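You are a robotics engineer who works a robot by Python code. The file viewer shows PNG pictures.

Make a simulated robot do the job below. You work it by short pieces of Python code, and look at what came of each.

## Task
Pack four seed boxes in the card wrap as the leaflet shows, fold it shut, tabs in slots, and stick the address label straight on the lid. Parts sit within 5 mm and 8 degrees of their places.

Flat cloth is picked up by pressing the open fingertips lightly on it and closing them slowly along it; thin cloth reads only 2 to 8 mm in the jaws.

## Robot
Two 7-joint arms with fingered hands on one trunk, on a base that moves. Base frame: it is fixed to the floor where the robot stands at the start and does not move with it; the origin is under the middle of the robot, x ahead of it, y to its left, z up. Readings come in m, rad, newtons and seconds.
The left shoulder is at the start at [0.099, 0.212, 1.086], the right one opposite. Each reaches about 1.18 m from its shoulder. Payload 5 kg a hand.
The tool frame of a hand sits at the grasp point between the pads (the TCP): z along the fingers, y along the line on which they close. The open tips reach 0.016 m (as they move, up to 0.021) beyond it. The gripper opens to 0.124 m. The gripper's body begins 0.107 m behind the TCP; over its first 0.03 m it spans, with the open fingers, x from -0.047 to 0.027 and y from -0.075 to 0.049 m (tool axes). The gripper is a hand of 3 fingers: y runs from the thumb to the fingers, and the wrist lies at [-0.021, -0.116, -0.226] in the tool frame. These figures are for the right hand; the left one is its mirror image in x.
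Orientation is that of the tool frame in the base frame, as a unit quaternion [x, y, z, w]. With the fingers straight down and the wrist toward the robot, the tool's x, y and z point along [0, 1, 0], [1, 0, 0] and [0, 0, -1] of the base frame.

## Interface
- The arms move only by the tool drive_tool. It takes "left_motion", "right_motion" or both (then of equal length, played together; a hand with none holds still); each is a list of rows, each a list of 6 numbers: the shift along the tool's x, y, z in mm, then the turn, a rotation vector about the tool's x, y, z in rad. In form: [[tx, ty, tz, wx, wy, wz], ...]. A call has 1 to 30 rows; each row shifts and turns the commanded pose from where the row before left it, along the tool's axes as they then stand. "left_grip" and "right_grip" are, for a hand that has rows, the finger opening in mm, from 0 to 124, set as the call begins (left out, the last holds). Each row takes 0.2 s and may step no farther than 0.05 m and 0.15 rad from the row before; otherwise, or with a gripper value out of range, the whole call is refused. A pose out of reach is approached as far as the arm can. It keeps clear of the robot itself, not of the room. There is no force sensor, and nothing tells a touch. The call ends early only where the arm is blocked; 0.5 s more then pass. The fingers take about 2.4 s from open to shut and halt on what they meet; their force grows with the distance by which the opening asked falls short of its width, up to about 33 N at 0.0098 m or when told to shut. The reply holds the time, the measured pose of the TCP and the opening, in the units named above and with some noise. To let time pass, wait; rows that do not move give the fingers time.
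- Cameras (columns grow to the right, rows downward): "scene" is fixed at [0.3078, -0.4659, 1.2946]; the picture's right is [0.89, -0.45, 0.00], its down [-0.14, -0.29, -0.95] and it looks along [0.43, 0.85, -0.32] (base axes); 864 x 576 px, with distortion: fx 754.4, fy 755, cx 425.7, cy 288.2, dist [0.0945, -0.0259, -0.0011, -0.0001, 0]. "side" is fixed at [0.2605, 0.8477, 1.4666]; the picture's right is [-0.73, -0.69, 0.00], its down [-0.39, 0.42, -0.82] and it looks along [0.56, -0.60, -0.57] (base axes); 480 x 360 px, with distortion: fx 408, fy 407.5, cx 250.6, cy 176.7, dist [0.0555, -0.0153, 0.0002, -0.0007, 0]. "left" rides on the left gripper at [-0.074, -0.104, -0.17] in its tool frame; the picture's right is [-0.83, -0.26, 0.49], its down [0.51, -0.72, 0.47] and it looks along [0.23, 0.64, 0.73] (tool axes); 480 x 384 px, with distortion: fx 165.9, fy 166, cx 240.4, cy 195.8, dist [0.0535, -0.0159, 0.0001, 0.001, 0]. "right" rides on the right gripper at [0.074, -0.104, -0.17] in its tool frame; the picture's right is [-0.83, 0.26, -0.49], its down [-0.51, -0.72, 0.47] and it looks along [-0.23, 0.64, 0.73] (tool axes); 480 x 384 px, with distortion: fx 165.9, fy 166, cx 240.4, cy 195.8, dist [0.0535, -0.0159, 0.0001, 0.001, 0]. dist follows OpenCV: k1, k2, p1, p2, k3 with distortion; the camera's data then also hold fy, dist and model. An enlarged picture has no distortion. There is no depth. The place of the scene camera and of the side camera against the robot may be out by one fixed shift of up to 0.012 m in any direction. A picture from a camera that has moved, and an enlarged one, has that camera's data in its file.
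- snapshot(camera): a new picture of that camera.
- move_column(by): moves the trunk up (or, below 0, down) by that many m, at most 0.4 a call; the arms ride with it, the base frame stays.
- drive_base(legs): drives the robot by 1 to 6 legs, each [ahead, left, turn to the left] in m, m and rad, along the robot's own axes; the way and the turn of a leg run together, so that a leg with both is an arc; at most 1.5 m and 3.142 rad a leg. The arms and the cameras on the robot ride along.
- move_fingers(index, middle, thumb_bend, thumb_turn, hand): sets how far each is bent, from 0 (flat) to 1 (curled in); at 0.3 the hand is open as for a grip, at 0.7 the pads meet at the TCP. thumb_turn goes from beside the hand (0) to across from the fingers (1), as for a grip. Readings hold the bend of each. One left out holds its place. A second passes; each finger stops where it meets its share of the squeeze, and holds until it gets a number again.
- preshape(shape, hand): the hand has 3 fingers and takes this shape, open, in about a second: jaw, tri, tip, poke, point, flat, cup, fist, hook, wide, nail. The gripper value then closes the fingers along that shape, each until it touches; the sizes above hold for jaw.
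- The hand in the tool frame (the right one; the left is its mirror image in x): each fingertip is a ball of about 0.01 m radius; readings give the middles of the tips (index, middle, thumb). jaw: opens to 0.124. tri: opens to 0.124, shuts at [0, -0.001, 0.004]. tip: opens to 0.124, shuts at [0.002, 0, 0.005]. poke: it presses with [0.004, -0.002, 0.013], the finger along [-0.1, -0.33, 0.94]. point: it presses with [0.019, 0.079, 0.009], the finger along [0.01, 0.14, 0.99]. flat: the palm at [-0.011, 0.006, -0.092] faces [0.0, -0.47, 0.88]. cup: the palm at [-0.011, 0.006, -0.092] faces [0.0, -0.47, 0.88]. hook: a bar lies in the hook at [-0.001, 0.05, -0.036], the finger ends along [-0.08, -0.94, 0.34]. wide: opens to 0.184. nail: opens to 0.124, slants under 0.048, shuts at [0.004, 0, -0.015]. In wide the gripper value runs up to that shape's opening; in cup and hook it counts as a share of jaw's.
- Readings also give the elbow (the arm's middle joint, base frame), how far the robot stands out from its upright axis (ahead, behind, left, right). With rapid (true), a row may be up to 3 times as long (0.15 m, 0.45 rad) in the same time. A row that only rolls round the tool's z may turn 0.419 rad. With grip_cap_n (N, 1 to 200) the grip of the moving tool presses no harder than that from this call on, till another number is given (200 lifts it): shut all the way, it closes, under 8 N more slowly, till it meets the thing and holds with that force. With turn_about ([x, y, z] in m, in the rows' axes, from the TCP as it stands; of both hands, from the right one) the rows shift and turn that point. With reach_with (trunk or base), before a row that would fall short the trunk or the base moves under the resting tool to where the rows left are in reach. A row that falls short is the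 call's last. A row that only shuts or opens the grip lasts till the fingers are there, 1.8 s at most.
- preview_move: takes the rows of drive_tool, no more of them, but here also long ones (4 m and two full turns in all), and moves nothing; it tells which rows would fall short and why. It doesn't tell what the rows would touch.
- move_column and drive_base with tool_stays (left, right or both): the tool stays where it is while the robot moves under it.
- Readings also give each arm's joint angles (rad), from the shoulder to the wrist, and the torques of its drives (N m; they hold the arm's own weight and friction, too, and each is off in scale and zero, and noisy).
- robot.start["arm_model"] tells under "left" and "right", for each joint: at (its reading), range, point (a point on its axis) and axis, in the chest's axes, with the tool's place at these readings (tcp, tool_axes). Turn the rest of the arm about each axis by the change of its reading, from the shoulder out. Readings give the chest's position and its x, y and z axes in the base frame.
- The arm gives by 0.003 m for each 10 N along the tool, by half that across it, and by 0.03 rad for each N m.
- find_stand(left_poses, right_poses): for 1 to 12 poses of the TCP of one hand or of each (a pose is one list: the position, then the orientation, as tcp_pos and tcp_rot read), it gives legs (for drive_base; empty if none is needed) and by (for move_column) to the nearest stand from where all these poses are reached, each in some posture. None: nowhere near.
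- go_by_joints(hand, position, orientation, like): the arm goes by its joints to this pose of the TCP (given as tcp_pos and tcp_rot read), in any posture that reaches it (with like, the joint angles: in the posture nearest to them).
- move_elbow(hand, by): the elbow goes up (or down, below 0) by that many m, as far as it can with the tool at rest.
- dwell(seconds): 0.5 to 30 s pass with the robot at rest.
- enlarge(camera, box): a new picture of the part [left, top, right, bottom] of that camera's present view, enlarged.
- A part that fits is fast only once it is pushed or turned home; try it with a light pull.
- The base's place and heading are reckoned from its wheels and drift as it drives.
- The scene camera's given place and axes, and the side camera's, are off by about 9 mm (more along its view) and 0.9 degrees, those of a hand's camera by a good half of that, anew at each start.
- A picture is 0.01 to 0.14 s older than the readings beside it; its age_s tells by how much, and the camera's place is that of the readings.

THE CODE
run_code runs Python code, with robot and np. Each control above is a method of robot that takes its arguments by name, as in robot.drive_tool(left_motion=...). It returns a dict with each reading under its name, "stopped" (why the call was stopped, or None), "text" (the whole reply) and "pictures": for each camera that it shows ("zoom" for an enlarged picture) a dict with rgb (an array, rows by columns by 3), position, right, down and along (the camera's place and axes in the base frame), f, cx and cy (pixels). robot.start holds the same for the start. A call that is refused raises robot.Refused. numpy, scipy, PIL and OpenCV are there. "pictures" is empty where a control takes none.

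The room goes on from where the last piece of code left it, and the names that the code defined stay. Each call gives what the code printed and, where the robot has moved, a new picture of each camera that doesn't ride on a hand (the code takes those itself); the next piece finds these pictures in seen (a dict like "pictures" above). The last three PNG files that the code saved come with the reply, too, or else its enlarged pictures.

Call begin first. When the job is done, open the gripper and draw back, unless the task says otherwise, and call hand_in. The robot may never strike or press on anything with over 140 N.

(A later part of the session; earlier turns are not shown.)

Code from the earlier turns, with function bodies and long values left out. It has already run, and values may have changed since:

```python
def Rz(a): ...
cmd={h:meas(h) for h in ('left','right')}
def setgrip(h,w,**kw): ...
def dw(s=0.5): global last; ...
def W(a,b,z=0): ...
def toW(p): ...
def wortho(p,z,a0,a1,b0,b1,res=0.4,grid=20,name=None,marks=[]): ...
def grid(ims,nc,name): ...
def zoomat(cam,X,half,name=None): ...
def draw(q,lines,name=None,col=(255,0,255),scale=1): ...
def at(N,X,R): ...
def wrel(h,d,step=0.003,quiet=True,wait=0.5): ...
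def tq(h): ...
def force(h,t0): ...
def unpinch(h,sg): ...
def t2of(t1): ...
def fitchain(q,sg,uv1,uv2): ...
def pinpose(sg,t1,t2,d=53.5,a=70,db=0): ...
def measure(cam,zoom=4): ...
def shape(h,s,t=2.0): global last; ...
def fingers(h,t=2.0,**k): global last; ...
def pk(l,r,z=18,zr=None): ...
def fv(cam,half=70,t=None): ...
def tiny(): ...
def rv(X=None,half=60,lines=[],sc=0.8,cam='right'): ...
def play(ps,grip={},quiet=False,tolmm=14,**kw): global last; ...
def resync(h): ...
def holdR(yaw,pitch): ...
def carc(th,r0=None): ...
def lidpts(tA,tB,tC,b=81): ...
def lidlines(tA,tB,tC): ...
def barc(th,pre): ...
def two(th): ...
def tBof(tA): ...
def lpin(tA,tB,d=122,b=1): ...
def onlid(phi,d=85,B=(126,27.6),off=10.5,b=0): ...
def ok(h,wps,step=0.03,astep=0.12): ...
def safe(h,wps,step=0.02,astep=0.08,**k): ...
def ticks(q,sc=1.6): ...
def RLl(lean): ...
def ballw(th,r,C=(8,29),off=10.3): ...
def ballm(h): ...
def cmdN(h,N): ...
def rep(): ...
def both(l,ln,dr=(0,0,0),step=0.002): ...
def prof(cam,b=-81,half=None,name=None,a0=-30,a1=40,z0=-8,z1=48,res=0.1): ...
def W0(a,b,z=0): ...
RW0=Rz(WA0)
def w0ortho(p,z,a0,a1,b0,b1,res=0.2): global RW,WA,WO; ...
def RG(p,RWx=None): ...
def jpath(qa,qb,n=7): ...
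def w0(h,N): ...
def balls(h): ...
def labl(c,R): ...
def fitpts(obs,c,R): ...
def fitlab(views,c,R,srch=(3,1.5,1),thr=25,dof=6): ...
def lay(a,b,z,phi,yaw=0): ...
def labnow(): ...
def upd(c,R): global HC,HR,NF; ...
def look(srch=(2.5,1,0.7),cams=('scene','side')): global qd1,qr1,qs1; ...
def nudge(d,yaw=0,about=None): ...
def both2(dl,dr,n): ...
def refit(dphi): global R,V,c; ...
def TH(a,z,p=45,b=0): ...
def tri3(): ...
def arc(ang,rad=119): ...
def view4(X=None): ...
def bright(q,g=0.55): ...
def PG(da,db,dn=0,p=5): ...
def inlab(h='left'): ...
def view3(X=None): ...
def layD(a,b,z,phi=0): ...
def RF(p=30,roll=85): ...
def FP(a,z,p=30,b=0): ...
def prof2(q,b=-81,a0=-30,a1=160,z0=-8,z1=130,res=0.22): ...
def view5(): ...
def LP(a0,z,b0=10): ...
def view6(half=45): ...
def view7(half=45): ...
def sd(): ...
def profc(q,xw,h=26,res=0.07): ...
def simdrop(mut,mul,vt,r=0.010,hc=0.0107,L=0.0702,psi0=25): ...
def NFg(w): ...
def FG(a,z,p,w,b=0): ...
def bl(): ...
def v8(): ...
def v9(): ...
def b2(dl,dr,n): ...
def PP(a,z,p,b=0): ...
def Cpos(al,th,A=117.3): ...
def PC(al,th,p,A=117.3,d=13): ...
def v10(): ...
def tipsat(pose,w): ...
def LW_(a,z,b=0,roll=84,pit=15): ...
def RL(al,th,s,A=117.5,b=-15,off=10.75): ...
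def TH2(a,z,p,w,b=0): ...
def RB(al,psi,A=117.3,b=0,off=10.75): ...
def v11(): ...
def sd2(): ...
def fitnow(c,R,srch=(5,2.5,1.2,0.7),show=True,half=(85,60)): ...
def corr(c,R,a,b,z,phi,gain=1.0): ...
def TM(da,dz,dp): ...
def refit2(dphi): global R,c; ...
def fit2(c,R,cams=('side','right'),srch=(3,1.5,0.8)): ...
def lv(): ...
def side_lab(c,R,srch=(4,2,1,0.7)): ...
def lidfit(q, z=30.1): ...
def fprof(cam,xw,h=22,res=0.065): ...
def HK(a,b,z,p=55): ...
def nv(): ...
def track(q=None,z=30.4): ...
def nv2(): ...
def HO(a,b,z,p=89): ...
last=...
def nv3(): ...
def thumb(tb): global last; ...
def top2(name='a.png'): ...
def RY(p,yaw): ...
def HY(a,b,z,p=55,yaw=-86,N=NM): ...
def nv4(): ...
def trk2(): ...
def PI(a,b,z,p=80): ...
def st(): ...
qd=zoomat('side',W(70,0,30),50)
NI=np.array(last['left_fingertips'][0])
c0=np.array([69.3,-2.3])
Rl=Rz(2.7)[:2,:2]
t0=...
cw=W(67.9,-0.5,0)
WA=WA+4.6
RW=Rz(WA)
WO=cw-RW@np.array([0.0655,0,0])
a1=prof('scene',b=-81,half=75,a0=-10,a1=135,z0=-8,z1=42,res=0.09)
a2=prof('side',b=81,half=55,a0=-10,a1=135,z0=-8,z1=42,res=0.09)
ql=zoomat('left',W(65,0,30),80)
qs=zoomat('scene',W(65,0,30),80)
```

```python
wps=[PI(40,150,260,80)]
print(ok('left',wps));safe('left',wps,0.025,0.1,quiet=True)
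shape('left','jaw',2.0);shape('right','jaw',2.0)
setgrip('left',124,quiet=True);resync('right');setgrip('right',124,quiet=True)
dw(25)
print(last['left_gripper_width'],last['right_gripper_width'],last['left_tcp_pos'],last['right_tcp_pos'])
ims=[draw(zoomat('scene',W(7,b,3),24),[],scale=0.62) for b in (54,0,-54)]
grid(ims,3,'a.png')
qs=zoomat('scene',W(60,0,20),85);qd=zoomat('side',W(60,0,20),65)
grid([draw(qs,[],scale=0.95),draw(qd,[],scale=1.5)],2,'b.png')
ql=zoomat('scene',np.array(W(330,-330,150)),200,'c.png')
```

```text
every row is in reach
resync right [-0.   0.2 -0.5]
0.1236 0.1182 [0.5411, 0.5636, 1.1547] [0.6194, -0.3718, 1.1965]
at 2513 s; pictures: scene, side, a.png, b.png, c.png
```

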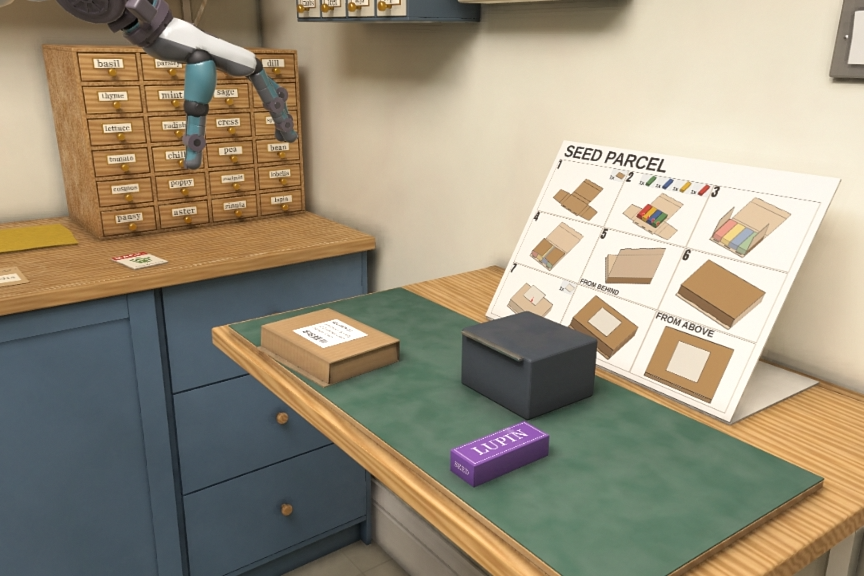

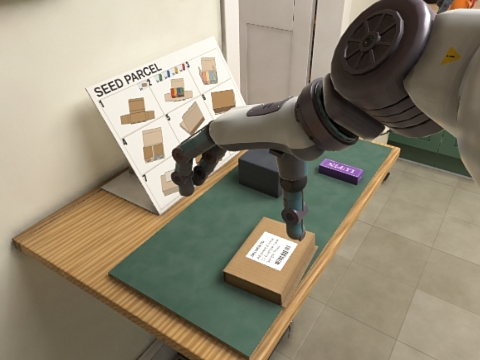

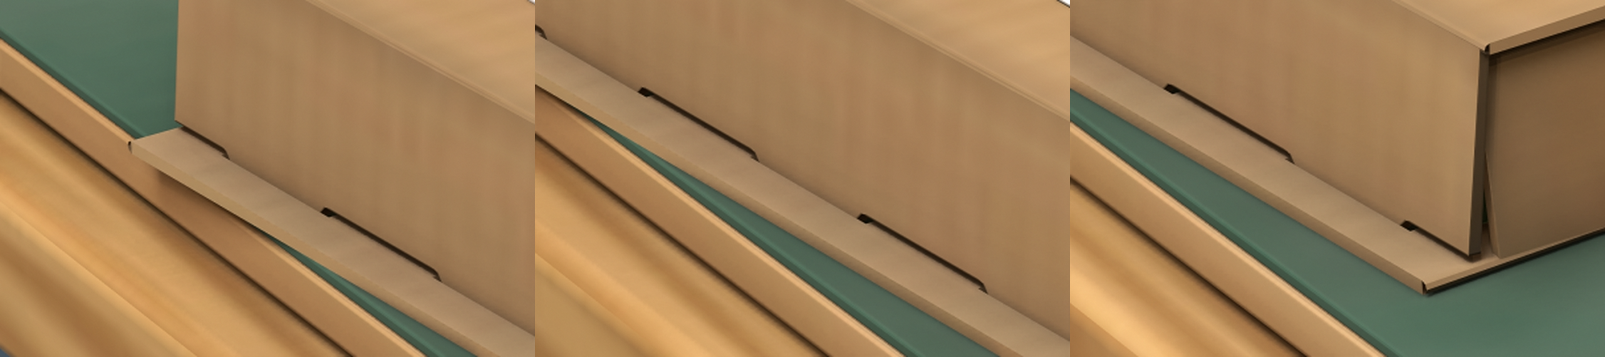

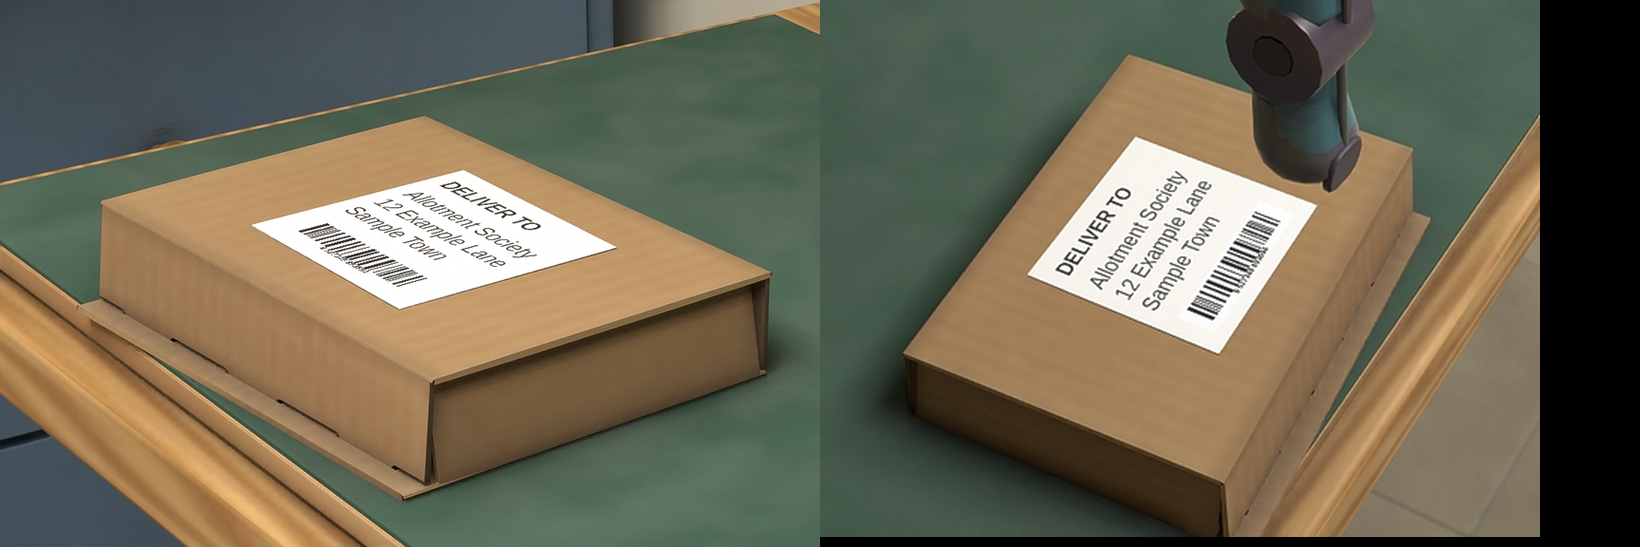

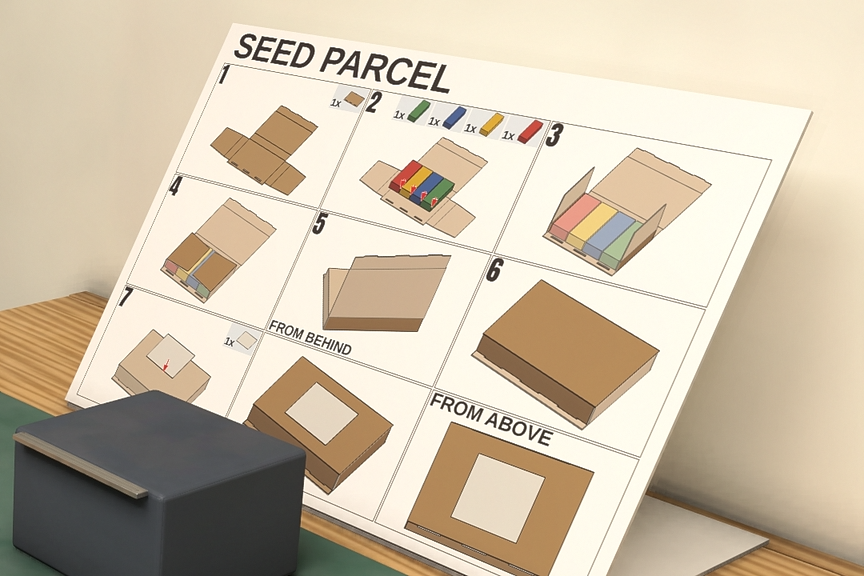

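Request:
hand_in()

```text
Handed in.
```

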